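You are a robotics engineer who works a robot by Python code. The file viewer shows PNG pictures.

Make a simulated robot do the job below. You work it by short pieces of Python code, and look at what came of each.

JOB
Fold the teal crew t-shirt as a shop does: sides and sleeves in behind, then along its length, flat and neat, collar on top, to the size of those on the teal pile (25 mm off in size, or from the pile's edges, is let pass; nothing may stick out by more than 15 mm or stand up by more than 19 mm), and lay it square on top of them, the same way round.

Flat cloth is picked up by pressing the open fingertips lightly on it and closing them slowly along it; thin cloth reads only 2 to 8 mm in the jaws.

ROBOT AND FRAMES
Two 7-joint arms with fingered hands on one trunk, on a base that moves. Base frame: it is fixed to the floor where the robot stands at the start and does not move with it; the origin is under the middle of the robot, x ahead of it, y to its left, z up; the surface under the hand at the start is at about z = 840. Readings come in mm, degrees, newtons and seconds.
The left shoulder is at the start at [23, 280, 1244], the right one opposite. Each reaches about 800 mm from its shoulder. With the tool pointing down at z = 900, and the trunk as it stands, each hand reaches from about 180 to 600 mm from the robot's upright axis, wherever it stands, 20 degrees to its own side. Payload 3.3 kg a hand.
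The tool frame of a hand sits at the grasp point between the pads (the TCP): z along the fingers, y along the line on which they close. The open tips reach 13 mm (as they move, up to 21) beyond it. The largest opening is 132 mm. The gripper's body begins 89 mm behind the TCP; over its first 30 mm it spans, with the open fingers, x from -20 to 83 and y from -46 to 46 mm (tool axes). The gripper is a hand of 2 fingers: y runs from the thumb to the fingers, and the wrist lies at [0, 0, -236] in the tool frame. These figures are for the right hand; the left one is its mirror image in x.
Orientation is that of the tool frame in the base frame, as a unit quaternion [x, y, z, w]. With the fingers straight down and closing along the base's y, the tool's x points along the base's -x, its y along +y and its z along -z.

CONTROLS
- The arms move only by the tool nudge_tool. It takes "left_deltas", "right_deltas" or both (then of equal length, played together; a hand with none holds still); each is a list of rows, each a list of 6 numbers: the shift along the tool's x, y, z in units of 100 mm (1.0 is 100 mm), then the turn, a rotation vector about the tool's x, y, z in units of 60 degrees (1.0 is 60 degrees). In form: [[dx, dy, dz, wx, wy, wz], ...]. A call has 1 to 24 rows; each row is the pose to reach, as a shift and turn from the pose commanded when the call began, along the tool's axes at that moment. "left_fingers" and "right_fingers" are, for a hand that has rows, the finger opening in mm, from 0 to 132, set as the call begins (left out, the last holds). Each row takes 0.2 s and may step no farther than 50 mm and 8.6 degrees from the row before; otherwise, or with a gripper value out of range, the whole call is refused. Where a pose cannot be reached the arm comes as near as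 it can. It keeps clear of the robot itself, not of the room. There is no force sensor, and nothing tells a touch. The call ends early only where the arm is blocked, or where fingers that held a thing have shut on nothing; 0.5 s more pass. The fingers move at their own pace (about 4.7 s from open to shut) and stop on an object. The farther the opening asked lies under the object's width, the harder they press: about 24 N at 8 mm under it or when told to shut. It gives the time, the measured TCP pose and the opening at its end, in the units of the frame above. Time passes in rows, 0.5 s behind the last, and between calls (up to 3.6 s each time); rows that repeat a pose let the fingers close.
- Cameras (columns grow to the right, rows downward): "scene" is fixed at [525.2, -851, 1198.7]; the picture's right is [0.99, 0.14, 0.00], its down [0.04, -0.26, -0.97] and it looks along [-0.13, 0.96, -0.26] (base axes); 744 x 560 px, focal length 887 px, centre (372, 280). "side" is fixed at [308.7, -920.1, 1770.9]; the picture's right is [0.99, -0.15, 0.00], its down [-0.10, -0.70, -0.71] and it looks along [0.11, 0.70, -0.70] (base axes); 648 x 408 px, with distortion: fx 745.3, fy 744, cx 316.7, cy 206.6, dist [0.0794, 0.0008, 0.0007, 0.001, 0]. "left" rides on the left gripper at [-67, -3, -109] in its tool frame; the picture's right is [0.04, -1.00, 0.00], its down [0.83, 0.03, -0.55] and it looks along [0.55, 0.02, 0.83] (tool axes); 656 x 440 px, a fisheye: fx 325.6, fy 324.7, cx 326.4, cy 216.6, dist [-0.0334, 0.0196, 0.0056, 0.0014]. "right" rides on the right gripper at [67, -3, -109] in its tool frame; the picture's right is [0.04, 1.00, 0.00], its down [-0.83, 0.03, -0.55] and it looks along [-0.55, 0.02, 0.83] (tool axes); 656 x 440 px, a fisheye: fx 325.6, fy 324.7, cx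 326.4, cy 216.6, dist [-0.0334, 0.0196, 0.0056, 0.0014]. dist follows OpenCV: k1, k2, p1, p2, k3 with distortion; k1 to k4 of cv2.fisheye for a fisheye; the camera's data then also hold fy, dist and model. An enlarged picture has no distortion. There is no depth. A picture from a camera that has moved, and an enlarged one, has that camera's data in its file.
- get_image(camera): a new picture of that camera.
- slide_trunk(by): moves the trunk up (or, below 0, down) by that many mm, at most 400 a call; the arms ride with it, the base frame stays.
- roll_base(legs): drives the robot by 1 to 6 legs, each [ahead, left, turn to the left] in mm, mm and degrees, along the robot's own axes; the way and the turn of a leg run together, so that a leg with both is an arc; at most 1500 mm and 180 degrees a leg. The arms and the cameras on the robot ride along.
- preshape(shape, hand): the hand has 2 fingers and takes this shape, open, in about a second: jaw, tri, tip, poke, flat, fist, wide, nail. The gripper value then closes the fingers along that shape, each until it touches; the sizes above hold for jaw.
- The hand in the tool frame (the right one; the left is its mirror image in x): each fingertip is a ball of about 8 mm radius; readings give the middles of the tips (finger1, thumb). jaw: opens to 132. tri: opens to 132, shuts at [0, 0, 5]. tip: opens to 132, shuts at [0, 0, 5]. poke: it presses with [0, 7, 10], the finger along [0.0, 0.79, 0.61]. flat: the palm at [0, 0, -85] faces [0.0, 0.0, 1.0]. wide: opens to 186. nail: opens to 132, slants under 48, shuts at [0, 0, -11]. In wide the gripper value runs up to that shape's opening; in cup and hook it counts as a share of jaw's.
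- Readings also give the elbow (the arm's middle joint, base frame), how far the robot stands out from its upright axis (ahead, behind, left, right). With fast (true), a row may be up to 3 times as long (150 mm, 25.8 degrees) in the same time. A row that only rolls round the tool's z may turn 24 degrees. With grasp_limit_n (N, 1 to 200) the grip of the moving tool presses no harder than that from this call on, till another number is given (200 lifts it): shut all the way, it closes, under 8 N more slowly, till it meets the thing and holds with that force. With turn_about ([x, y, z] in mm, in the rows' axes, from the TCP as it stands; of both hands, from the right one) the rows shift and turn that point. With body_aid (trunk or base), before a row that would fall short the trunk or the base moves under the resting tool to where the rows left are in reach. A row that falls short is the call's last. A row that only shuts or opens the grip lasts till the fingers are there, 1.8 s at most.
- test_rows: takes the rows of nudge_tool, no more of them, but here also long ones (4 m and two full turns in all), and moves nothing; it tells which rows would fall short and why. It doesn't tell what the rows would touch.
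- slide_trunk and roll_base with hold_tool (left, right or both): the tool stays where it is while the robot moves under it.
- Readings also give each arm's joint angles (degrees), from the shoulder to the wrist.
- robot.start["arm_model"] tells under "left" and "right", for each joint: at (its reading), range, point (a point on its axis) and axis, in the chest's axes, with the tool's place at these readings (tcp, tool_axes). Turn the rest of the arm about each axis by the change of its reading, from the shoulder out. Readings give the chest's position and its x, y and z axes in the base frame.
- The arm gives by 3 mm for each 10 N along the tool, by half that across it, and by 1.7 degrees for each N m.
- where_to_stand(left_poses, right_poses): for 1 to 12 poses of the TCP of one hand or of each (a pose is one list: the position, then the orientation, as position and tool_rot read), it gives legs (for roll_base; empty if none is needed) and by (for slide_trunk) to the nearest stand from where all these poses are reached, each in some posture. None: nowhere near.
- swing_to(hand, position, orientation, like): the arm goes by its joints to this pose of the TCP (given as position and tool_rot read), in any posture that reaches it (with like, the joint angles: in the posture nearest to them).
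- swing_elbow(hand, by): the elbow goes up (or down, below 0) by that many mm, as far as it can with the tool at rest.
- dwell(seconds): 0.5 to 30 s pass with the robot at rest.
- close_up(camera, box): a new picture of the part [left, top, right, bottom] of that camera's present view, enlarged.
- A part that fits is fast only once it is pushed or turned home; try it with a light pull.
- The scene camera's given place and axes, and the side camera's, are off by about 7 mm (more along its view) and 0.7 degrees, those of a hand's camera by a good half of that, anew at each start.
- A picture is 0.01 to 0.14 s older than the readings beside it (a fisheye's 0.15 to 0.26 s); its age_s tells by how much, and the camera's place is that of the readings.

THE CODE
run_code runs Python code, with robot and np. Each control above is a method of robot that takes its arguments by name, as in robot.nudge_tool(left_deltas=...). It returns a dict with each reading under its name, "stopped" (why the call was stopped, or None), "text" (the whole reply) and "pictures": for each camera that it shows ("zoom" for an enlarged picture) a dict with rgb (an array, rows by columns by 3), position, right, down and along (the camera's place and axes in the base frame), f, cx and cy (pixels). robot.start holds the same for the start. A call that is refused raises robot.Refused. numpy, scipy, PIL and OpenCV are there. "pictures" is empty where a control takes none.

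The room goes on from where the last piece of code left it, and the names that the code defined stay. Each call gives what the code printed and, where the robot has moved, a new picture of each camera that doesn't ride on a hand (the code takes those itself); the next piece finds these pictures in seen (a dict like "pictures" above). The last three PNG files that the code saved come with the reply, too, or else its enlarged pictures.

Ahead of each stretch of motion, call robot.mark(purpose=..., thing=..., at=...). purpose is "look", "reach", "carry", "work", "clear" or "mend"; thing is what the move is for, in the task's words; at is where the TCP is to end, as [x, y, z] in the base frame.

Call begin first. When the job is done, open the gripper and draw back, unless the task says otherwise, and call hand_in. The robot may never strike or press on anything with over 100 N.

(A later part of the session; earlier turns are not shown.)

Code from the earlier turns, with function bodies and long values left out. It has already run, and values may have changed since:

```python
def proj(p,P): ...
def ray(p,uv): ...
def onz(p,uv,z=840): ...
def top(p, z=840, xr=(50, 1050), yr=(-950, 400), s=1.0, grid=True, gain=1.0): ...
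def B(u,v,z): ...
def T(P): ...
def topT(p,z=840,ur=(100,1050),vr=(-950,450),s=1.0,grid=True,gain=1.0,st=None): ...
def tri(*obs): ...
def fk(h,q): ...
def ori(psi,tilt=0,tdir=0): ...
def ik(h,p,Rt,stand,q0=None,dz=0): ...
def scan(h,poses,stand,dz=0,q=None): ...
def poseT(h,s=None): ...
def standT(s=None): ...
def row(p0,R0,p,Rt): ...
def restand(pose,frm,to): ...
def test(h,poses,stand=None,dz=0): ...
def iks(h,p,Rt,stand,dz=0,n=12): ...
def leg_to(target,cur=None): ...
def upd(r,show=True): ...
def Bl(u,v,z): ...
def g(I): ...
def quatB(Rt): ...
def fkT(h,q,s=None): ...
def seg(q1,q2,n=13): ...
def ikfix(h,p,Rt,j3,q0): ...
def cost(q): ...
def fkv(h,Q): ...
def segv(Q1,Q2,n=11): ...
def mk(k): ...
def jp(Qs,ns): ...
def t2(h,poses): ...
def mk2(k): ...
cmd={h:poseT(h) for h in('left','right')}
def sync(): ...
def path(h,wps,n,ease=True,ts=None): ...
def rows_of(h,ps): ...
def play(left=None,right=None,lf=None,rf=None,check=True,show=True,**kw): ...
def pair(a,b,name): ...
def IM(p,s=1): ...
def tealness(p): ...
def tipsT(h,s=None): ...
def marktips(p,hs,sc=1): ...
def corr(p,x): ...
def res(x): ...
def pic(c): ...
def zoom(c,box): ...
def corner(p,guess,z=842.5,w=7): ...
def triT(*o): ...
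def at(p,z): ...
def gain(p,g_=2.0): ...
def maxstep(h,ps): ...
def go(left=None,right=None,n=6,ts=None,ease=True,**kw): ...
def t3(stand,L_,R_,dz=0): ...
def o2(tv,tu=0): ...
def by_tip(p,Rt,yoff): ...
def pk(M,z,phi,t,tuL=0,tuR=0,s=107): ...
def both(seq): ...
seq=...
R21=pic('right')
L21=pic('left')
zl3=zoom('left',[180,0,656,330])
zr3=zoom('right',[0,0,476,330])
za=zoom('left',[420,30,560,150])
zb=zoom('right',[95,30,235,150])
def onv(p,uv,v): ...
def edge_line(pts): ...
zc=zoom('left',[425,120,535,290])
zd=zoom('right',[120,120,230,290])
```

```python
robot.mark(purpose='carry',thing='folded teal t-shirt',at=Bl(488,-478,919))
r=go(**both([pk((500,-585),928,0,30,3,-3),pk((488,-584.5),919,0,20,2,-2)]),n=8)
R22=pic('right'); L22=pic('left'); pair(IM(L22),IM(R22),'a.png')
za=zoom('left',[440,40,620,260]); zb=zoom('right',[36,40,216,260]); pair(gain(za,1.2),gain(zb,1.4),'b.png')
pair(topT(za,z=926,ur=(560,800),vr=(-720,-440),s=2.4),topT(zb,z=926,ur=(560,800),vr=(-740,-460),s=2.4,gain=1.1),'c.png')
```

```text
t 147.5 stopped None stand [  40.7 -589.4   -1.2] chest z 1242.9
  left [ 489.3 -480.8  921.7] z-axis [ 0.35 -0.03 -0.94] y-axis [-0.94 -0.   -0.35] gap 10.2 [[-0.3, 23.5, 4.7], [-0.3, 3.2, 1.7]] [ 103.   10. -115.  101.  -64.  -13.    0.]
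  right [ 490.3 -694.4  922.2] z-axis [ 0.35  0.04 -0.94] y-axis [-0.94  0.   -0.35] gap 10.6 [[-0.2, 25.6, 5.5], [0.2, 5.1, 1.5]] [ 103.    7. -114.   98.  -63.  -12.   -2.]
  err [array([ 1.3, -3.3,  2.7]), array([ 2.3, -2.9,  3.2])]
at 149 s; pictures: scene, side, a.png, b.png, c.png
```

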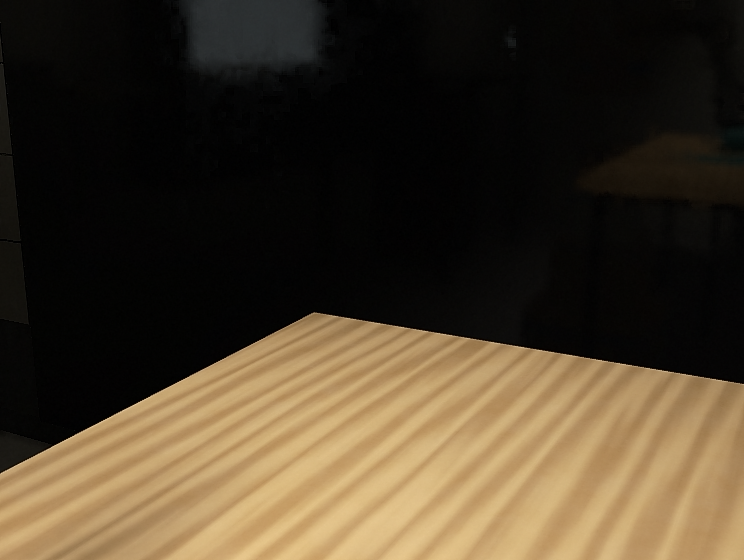

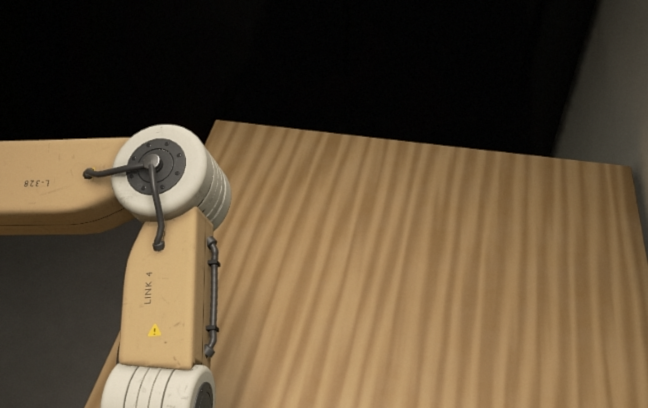

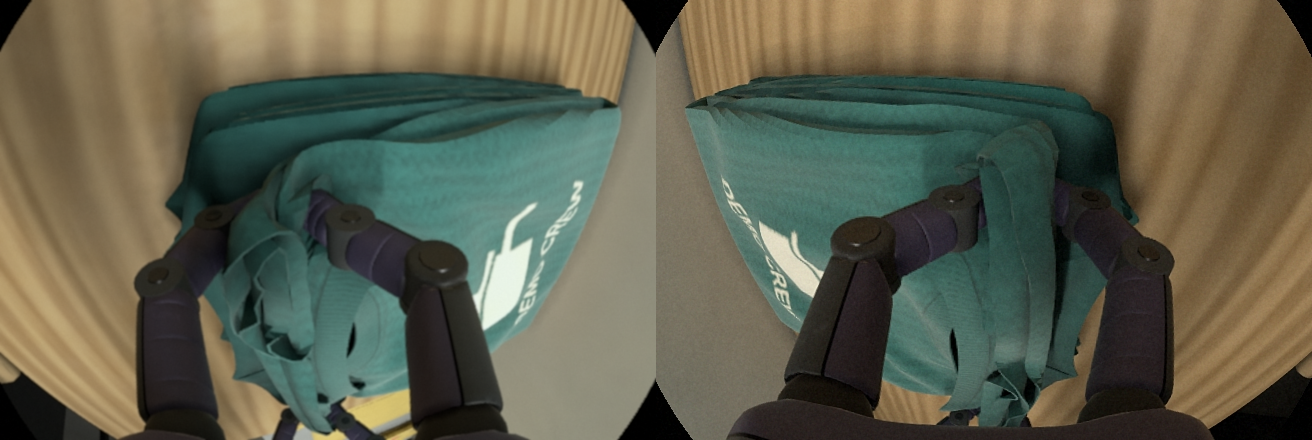

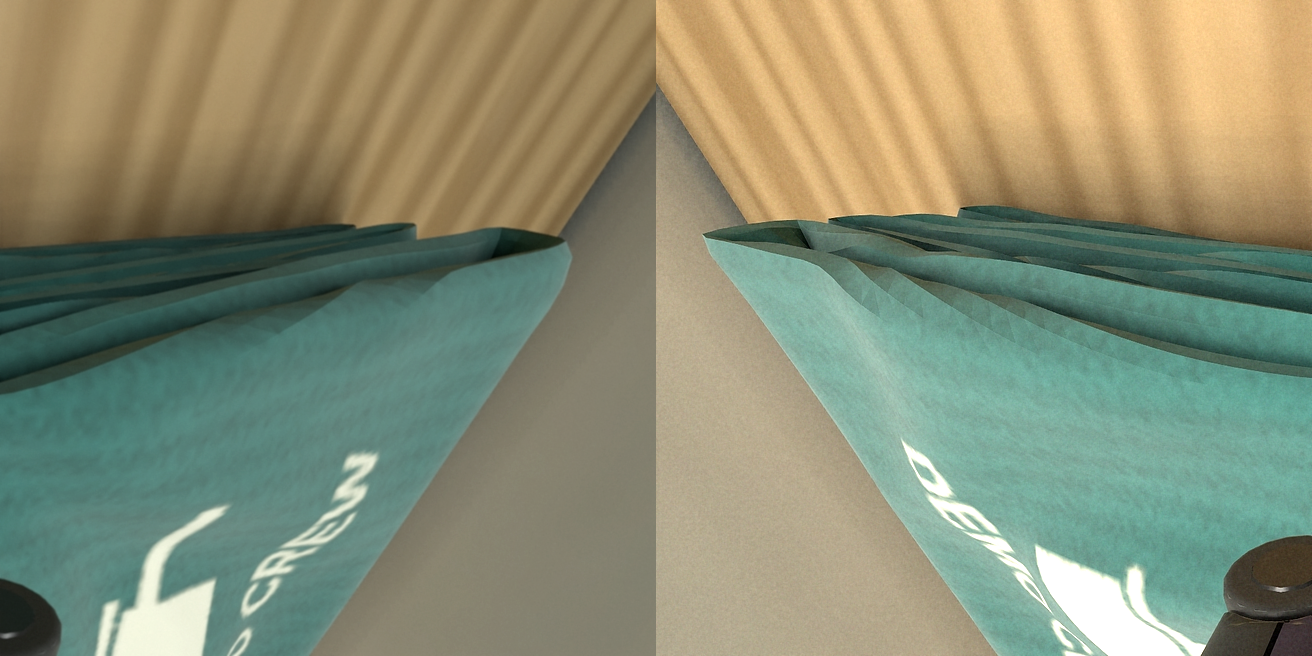

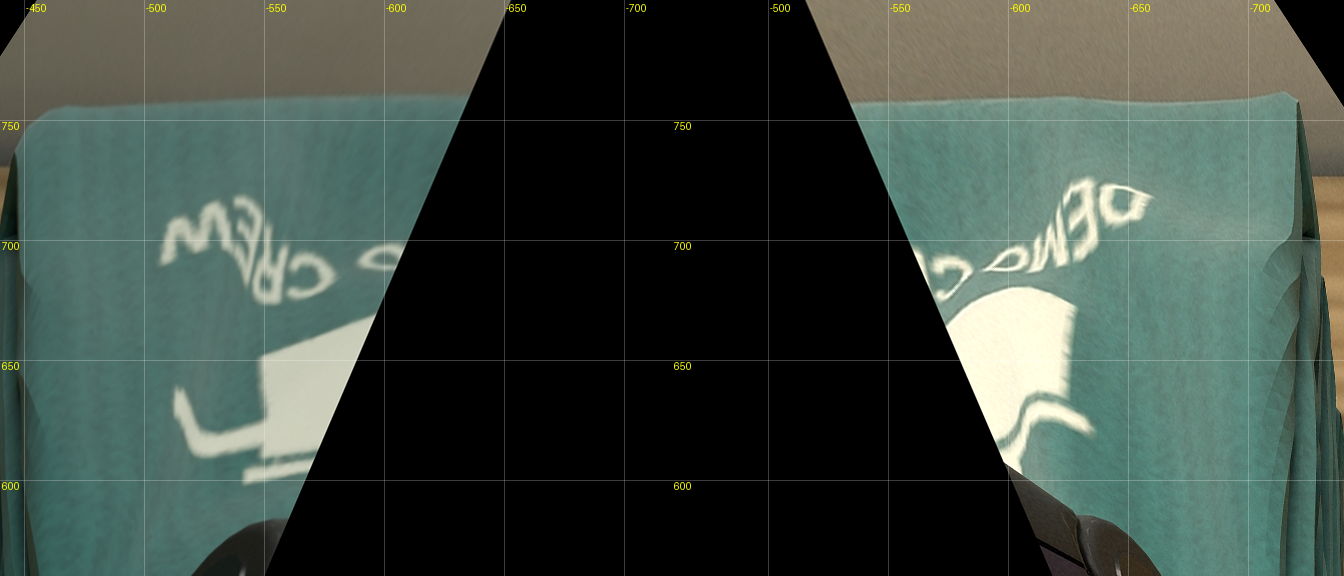

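```python
robot.mark(purpose='clear',thing='folded teal t-shirt',at=Bl(484,-478,934))
r=go(**both([pk((486,-584.5),928,0,10,1,-1),pk((484,-584.5),934,0,2,0,0)]),n=9,lf=58,rf=58)
R23=pic('right'); L23=pic('left'); pair(IM(L23),IM(R23),'a.png')
za=zoom('left',[150,90,500,440]); zb=zoom('right',[156,90,506,440]); pair(gain(za,1.3),gain(zb,1.6),'b.png')
pair(topT(za,z=922,ur=(370,620),vr=(-740,-430),s=2.2,gain=1.3),topT(zb,z=922,ur=(370,620),vr=(-740,-430),s=2.2,gain=1.5),'c.png')
```

```text
t 151.5 stopped None stand [  40.7 -589.4   -1.2] chest z 1242.7
  left [ 484.  -480.6  934.1] z-axis [ 0.04  0.   -1.  ] y-axis [-1.    0.   -0.04] gap 23.8 [[0.4, 16.3, 4.7], [0.1, -19.7, 4.3]] [ 104.    5. -114.   79.  -69.   15.  -15.]
  right [ 483.3 -694.3  933.5] z-axis [ 0.04  0.   -1.  ] y-axis [-1.   -0.   -0.04] gap 24.8 [[0.2, 14.6, 3.8], [0.1, -22.7, 4.2]] [ 103.    0. -114.   74.  -69.   16.  -17.]
  err [array([-0. , -3.1,  0.1]), array([-0.7, -2.8, -0.5])]
at 152 s; pictures: scene, side, a.png, b.png, c.png
```

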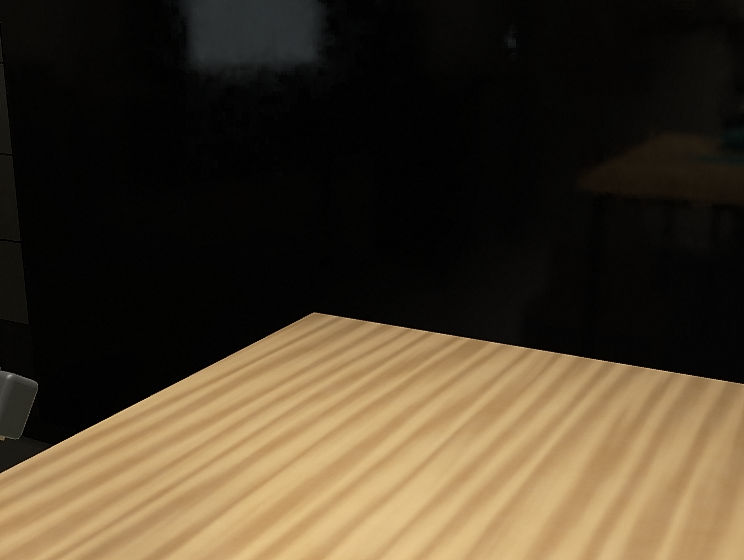

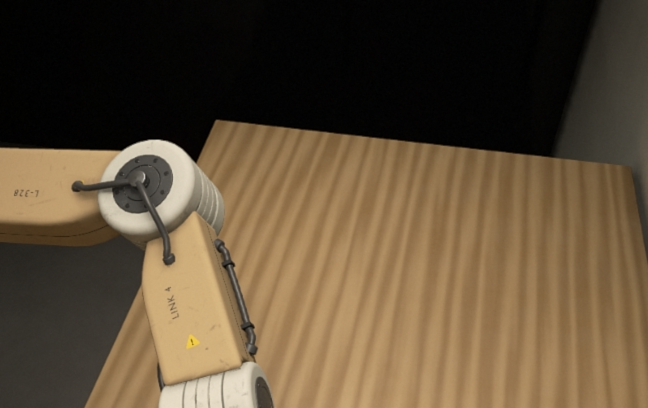

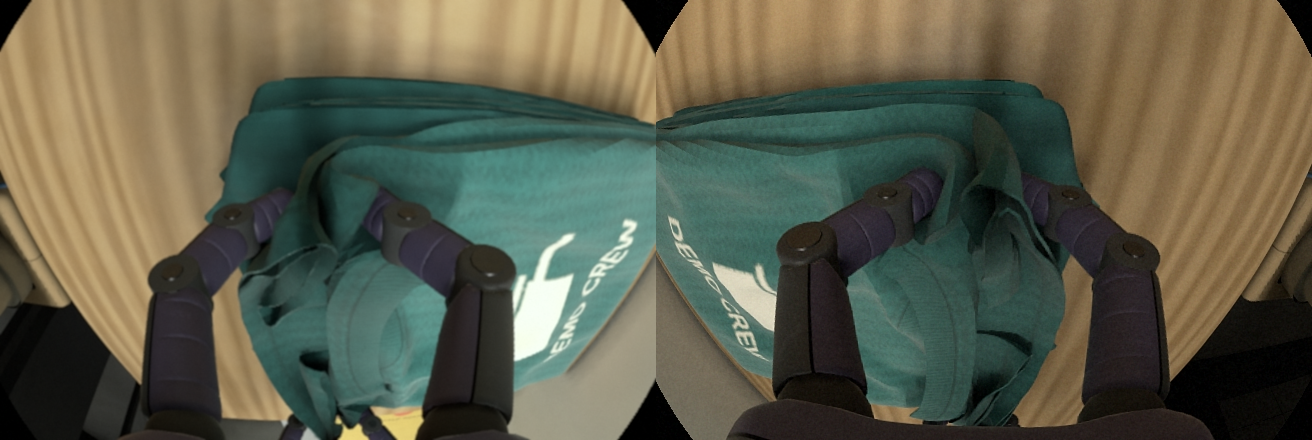

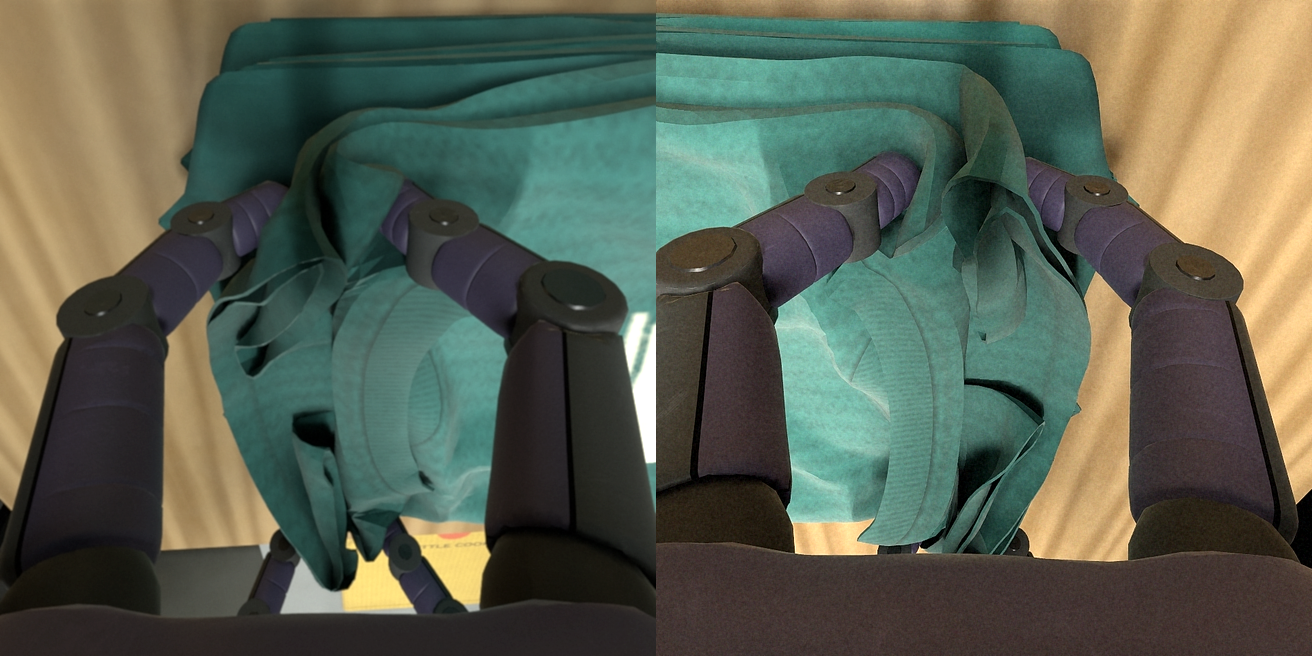

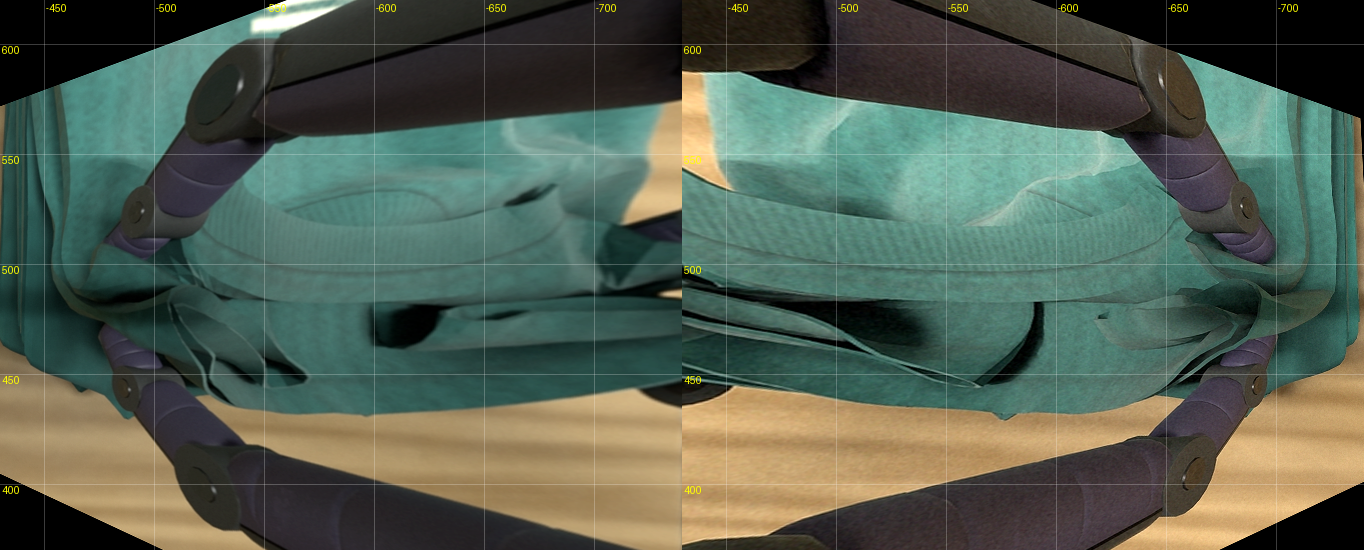

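```python
R23=pic('right'); L23=pic('left'); pair(IM(L23),IM(R23),'a.png')
r=robot.test_rows(left_deltas=[[0,0,0,0,0,0]],right_deltas=[[0,0,0,0,0,0]]); print(r['text'])
for h in('left','right'):
    t=np.array(r[h+' fingertips at the last pose, as now bent (base frame)']); print(h,[T(x).round() for x in t])
```

```text
every row is in reach
left fingertips at the last pose, as now bent (base frame): [[291.0, -605.0, 929.0], [325.0, -616.0, 930.0]]
right fingertips at the last pose, as now bent (base frame): [[221.0, -807.0, 928.0], [258.0, -820.0, 929.0]]
left [array([ 469., -481.,  929.]), array([ 505., -480.,  930.])]
right [array([ 467., -694.,  928.]), array([ 506., -695.,  929.])]
at 152 s; pictures: scene, side, a.png
```

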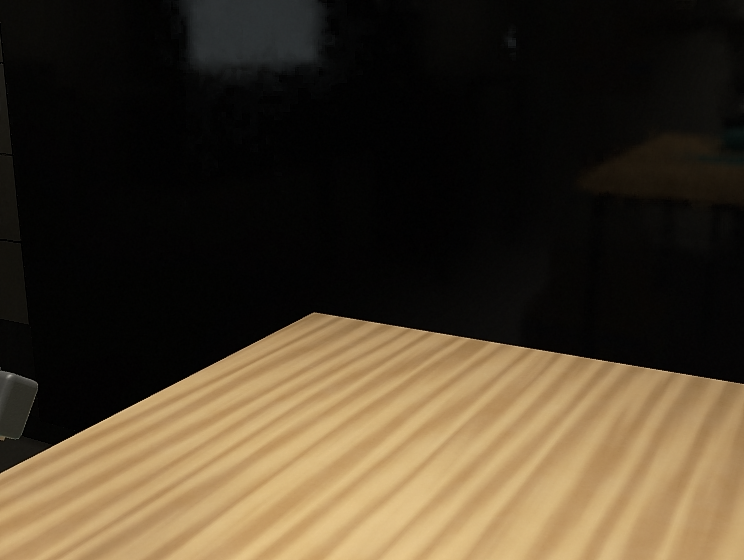

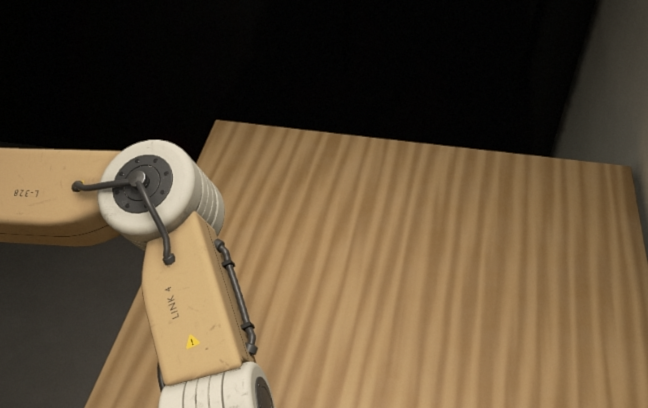

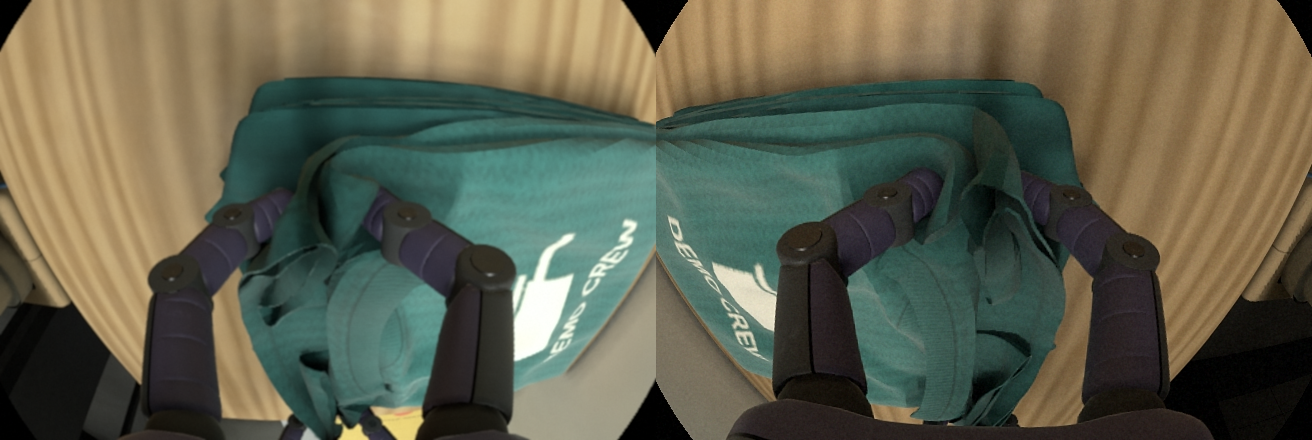

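```python
robot.mark(purpose='work',thing='folded teal t-shirt, smooth the shoulders and collar',at=Bl(385,-485,950))
r=go(**both([pk((458,-584.5),933,0,0,0,0,s=104),pk((425,-584.5),928,0,0,0,0,s=101),pk((398,-584.5),928,0,0,0,0,s=100),pk((388,-584.5),955,0,0,0,0,s=100)]),n=14,ts=np.array([0,0.24,0.52,0.76,1]),ease=False)
R24=pic('right'); L24=pic('left'); pair(IM(L24),IM(R24),'a.png')
za=zoom('left',[300,70,656,426]); zb=zoom('right',[0,70,356,426]); pair(gain(za,1.3),gain(zb,1.6),'b.png')
pair(topT(L24,z=915,ur=(370,680),vr=(-740,-430),s=2.2,gain=1.3),topT(R24,z=915,ur=(370,680),vr=(-740,-430),s=2.2,gain=1.5),'c.png')
```

```text
t 155.9 stopped None stand [  40.7 -589.4   -1.2] chest z 1244.1
  left [ 387.9 -487.6  954.9] z-axis [-0.    0.01 -1.  ] y-axis [-1. -0.  0.] gap 57.8 [[0.3, 37.2, 4.8], [0.2, -36.6, 5.1]] [ 108.    9. -109.  106.  -70.   12.    8.]
  right [ 387.4 -687.7  953.7] z-axis [-0.    0.01 -1.  ] y-axis [-1. -0.  0.] gap 57.8 [[0.8, 37.0, 5.6], [-0.1, -37.9, 4.7]] [ 108.    6. -108.  103.  -70.   13.    5.]
  err [array([-0.1, -3.1, -0.1]), array([-0.6, -3.2, -1.3])]
at 156 s; pictures: scene, side, a.png, b.png, c.png
```

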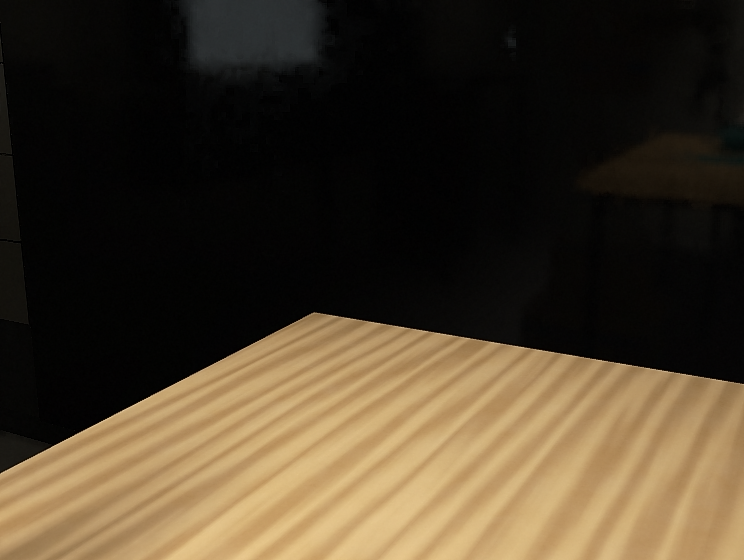

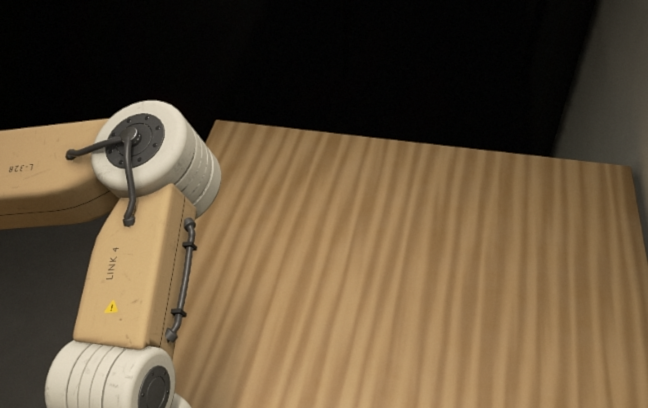

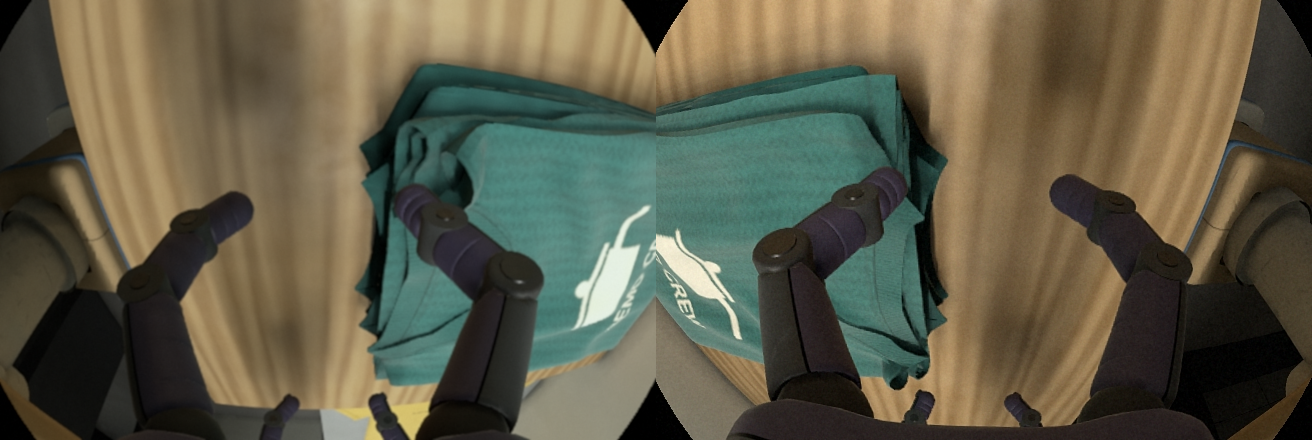

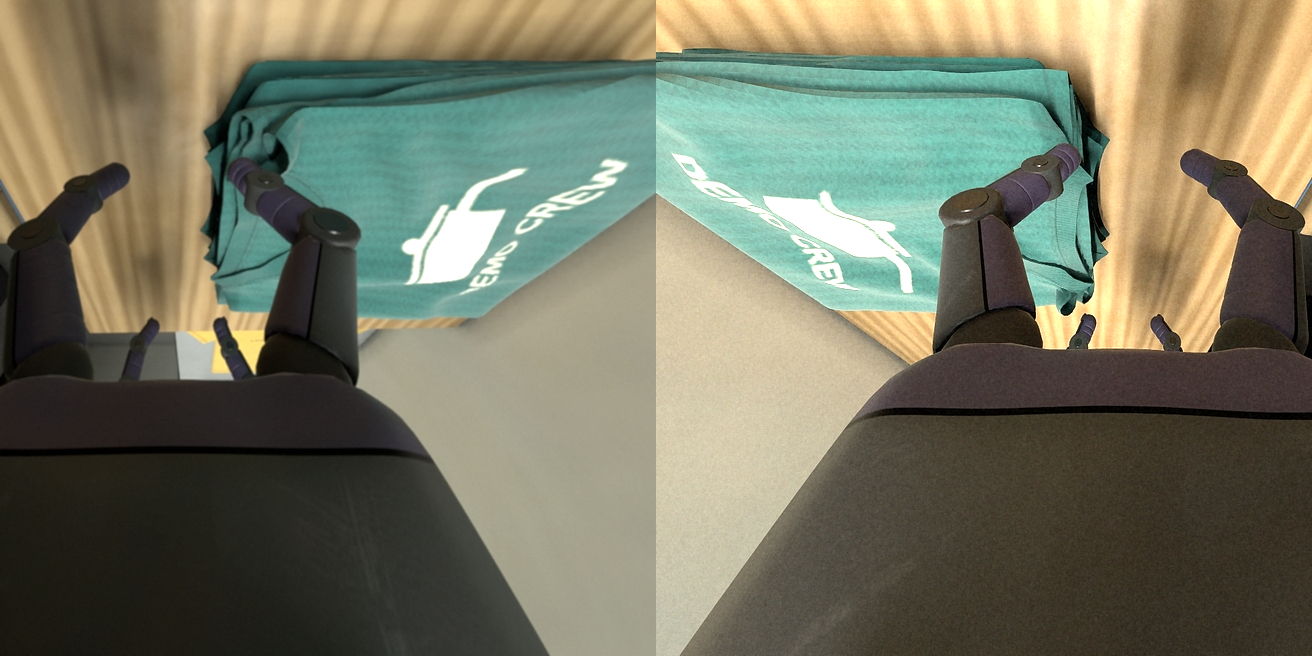

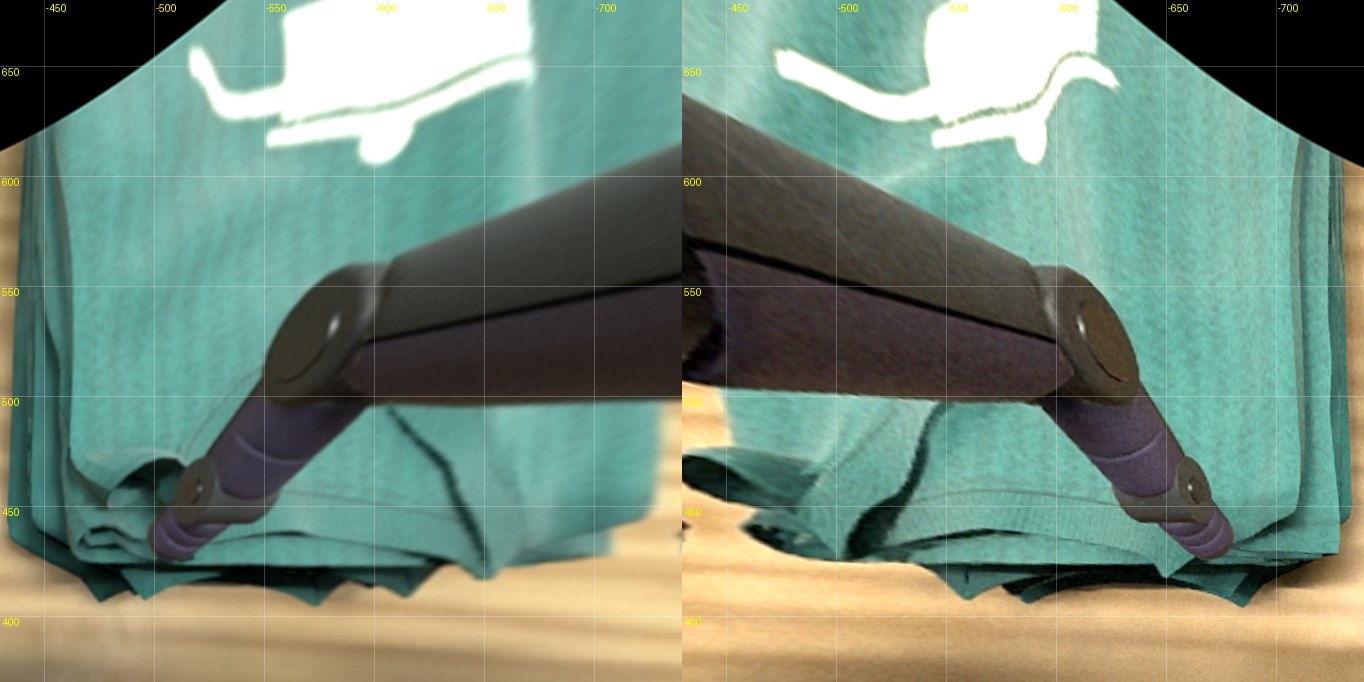

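```python
za=zoom('left',[350,60,530,260]); zb=zoom('right',[130,55,310,255]); pair(gain(za,1.3),gain(zb,1.5),'a.png')
zc=zoom('left',[345,280,465,400]); zd=zoom('right',[180,290,300,410]); pair(gain(zc,1.3),gain(zd,1.5),'b.png')
```

```text
at 156 s; pictures: a.png, b.png
```

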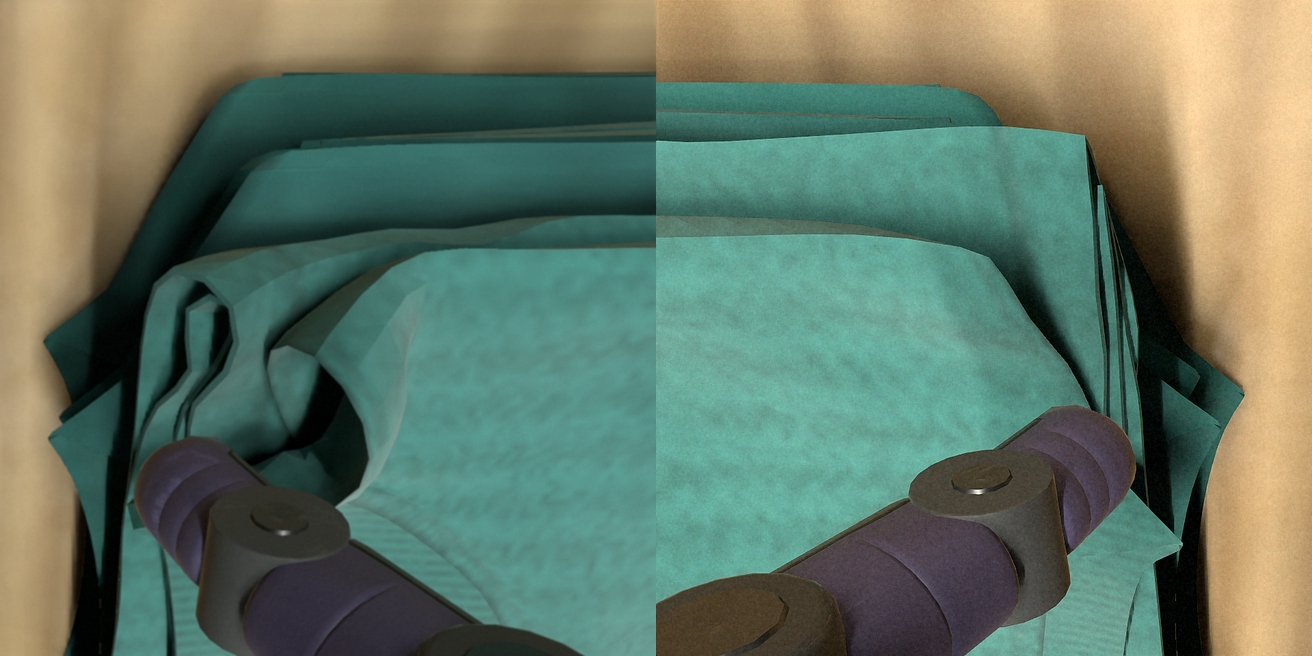

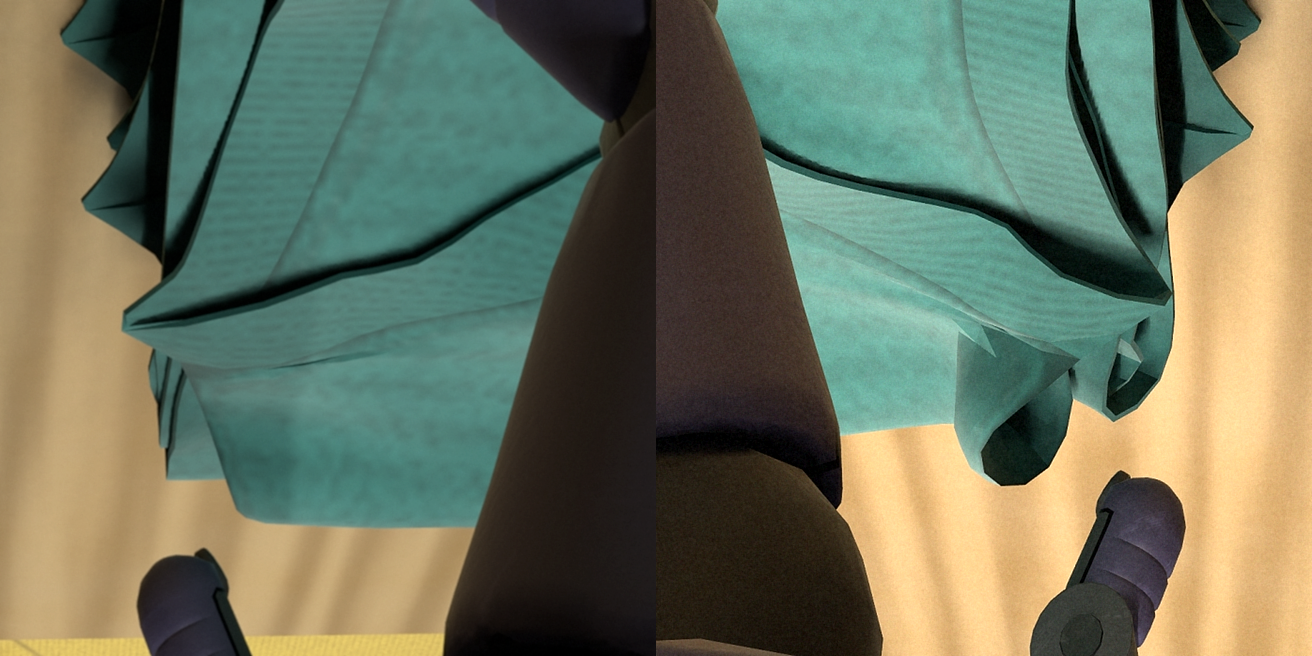

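```python
print('L collar tip',triT((za,(131,510)),(zd,(514,297))))
print('R collar tip',triT((zb,(524,546)),(zc,(124,322))))
print('R shoulder',triT((zb,(332,256)),(zc,(241,516))))
print('R hem corner',triT((zb,(430,135)),(zc,(168,479))))
print('junction L',triT((za,(340,503)),(zd,(338,358))))
for v in (-465,-475,-485):
    print(v,[onv(zd,q,v) for q in ((350,486),(327,462),(400,440),(460,420),(505,375))])
for z in (915,925,935):
    print(z,[T(onz(za,q,z))[:2].round() for q in ((268,360),(320,357),(365,440),(300,445),(415,295),(155,283),(205,282),(232,320),(430,250))])
```

```text
L collar tip (array([ 424.1, -511.2,  919.1]), [0.4, 0.4])
R collar tip (array([ 417.3, -649.5,  916.1]), [0.1, 0.1])
R shoulder (array([ 443.6, -710.3,  922.6]), [0.7, 0.7])
R hem corner (array([ 430.6, -726.6,  906.1]), [0.1, 0.1])
junction L (array([ 459.3, -504. ,  929.4]), [2.3, 2.3])
-465 [array([ 458.3, -465. ,  934. ]), array([ 464.4, -465. ,  929.4]), array([ 450. , -465. ,  924.5]), array([ 438., -465.,  920.]), array([ 429.7, -465. ,  909.9])]
-475 [array([ 455.9, -475. ,  938.5]), array([ 461.7, -475. ,  934.1]), array([ 447.9, -475. ,  929.4]), array([ 436.3, -475. ,  925. ]), array([ 428.3, -475. ,  915.3])]
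-485 [array([ 453.5, -485. ,  943. ]), array([ 459.1, -485. ,  938.7]), array([ 445.8, -485. ,  934.2]), array([ 434.5, -485. ,  930. ]), array([ 426.9, -485. ,  920.6])]
915 [array([ 449., -481.]), array([ 459., -481.]), array([ 471., -499.]), array([ 458., -500.]), array([ 473., -470.]), array([ 426., -466.]), array([ 435., -466.]), array([ 441., -473.]), array([ 474., -462.])]
925 [array([ 445., -477.]), array([ 454., -477.]), array([ 466., -494.]), array([ 454., -494.]), array([ 468., -466.]), array([ 424., -462.]), array([ 432., -463.]), array([ 438., -469.]), array([ 469., -459.])]
935 [array([ 441., -473.]), array([ 450., -473.]), array([ 461., -488.]), array([ 450., -489.]), array([ 463., -463.]), array([ 422., -459.]), array([ 430., -459.]), array([ 435., -466.]), array([ 463., -456.])]
at 156 s; pictures: none, as the robot has not moved
```

```python
print(cmd)
pl=pic('left'); pr=pic('right')
from PIL import Image
Image.fromarray(pl['rgb']).resize((1312,880),Image.LANCZOS).save('L.png')
Image.fromarray(pr['rgb']).resize((1312,880),Image.LANCZOS).save('R.png')
```

```text
{'left': (array([ 388. , -484.5,  955. ]), Rotation.from_matrix(array([[ 2.22044605e-16, -1.00000000e+00,  0.00000000e+00],
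                            [-1.00000000e+00, -2.22044605e-16,  0.00000000e+00],
                            [-0.00000000e+00,  0.00000000e+00, -1.00000000e+00]]))), 'right': (array([ 388. , -684.5,  955. ]), Rotation.from_matrix(array([[ 2.22044605e-16, -1.00000000e+00,  0.00000000e+00],
                            [-1.00000000e+00, -2.22044605e-16,  0.00000000e+00],
                            [-0.00000000e+00,  0.00000000e+00, -1.00000000e+00]])))}
at 156 s; pictures: L.png, R.png
```

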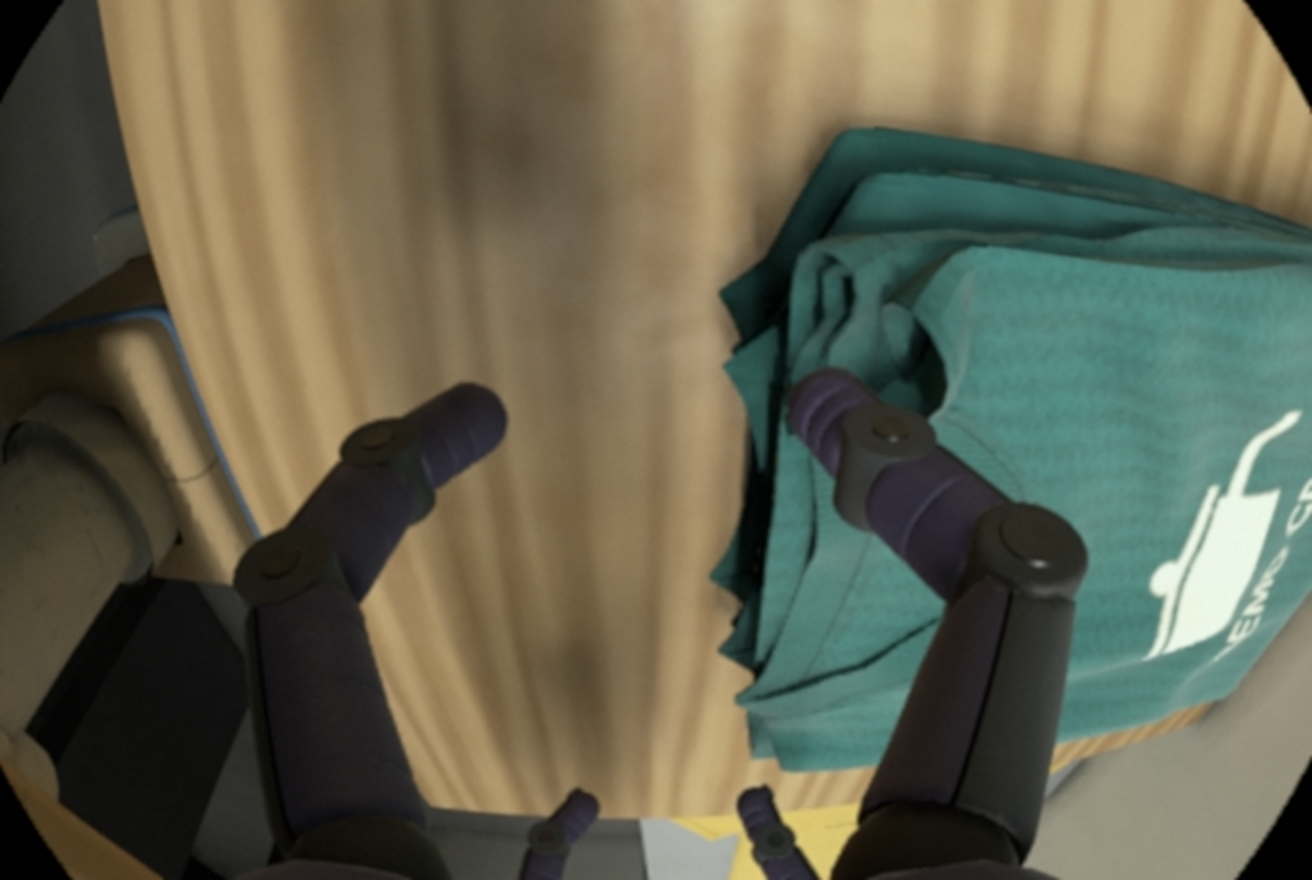

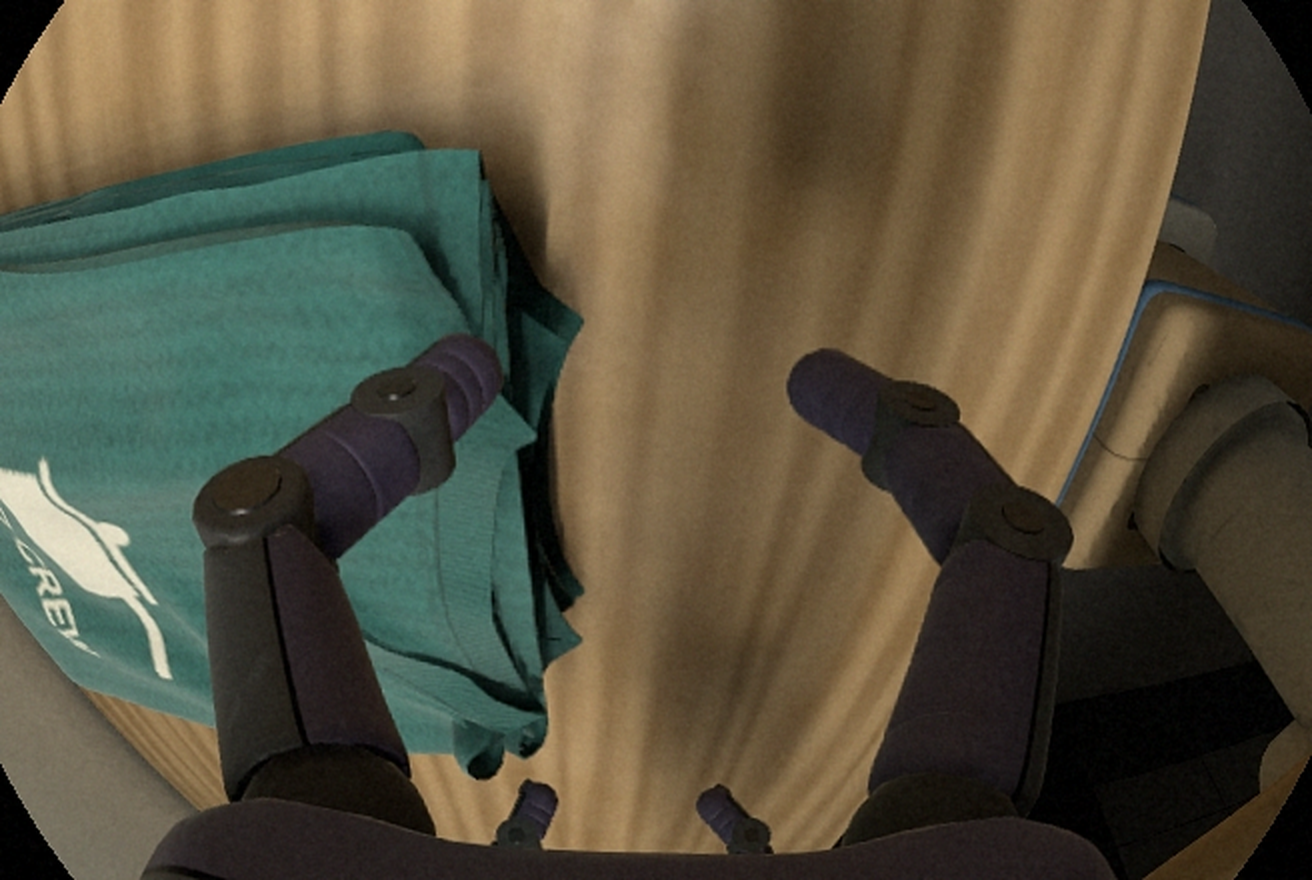

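```python
zl=zoom('left',[375,95,515,235]); zr=zoom('right',[195,310,295,410])
a=gain(zl,1.7); b=gain(zr,1.9)
print(a.size,b.size)
a.resize((900,int(900*a.height/a.width)),Image.LANCZOS).save('a.png'); b.resize((900,int(900*b.height/b.width)),Image.LANCZOS).save('b.png')
```

```text
(656, 656) (656, 656)
at 156 s; pictures: a.png, b.png
```

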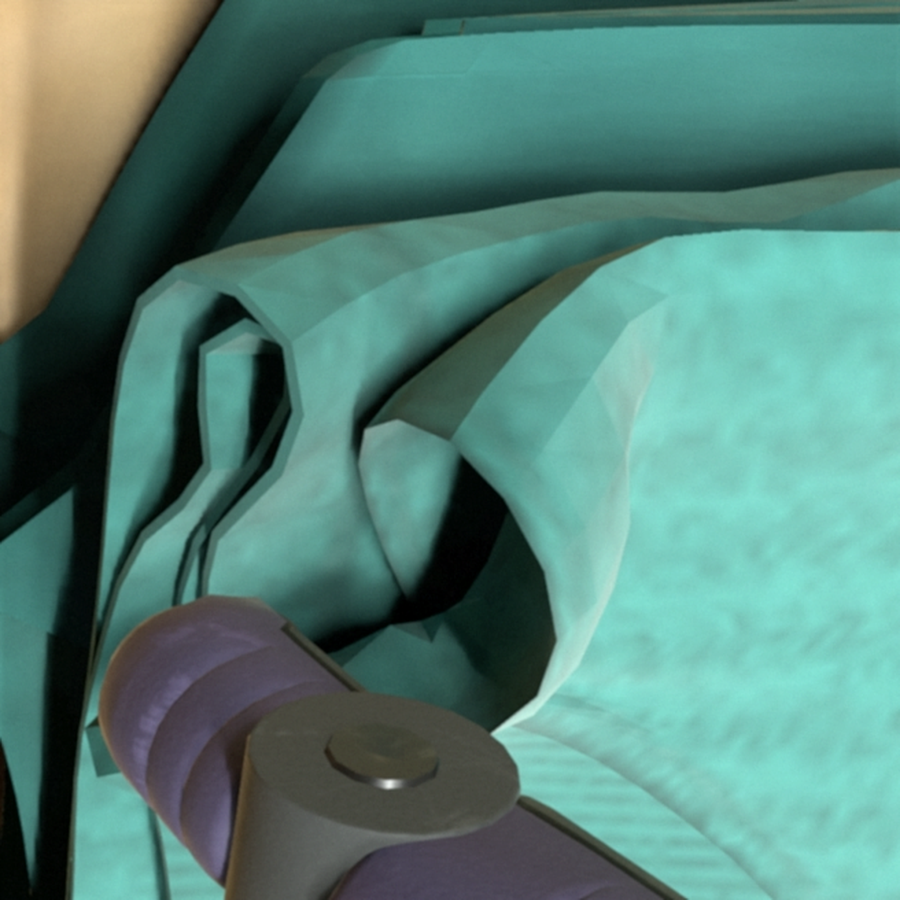

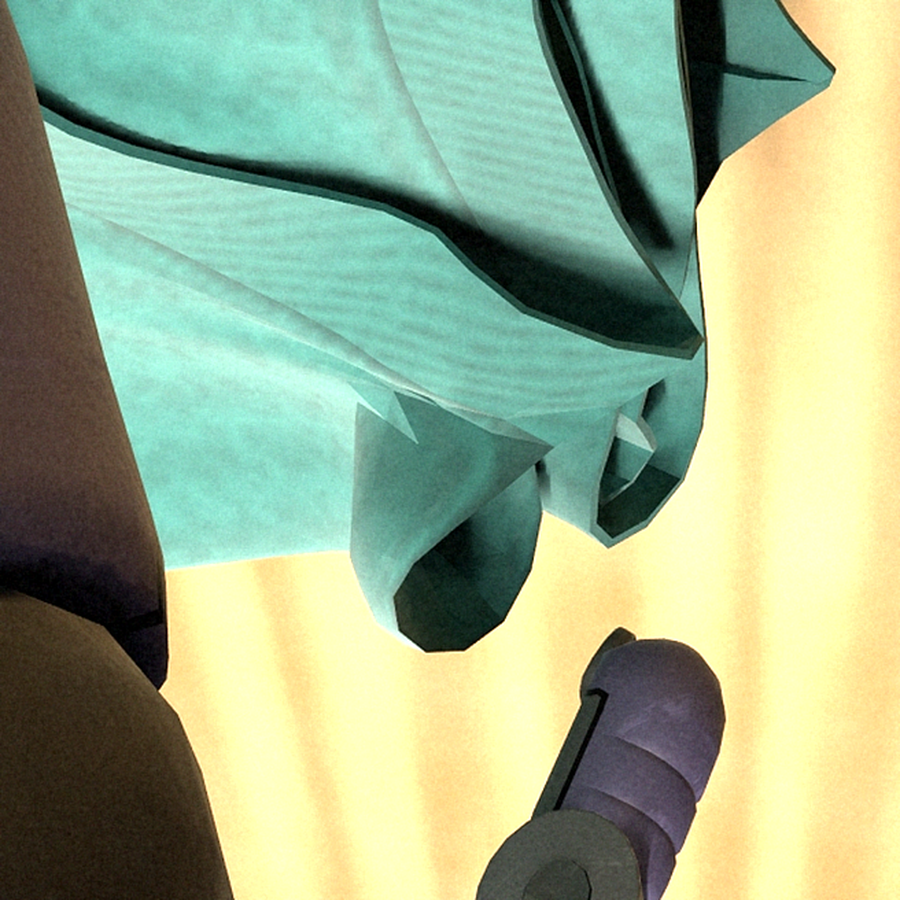

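```python
R9=ori(90)
robot.mark(purpose='work',thing='left shoulder corner of the teal t-shirt',at=Bl(441,-432,932))
r=go(left=[((425,-505,964),R9),((460,-530,955),R9),((462,-522,940),R9)],n=10,lf=4)
r=go(left=[((458,-500,936),R9),((450,-475,932),R9),((444,-450,928),R9),((441,-432,932),R9)],n=11)
pl=pic('left'); pr=pic('right'); zr=zoom('right',[195,310,295,410])
gain(pl,1.5).resize((1312,880),Image.LANCZOS).save('L.png')
gain(zr,1.7).resize((900,900),Image.LANCZOS).save('b.png')
```

```text
t 158.5 stopped None stand [  40.7 -589.4   -1.2] chest z 1244.1
  left [ 462.5 -525.5  940. ] z-axis [ 0.    0.01 -1.  ] y-axis [-1. -0. -0.] gap 4.6 [[0.3, 9.7, 5.2], [0.2, -10.1, 5.4]] [ 105.   -3. -116.   76.  -68.   20.   -9.]
  right [ 388.4 -687.4  954.3] z-axis [-0.    0.01 -1.  ] y-axis [-1. -0.  0.] gap 57.8 [[0.8, 37.0, 5.6], [-0.1, -37.9, 4.7]] [ 108.    6. -108.  102.  -70.   13.    5.]
  err [array([ 0.5, -3.5,  0. ]), array([ 0.4, -2.9, -0.7])]
t 161.2 stopped None stand [  40.7 -589.4   -1.2] chest z 1243.5
  left [ 441.1 -434.8  932.4] z-axis [-0.    0.01 -1.  ] y-axis [-1. -0.  0.] gap 4.0 [[0.3, 9.7, 5.2], [0.2, -10.1, 5.4]] [ 107.   15. -117.   97.  -66.   13.   -8.]
  right [ 387.8 -687.5  954.2] z-axis [-0.    0.01 -1.  ] y-axis [-1. -0.  0.] gap 57.8 [[0.8, 37.0, 5.6], [-0.1, -37.9, 4.7]] [ 108.    6. -108.  103.  -70.   13.    5.]
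  err [array([ 0.1, -2.8,  0.4]), array([-0.2, -3. , -0.8])]
at 161 s; pictures: scene, side, L.png, b.png
```

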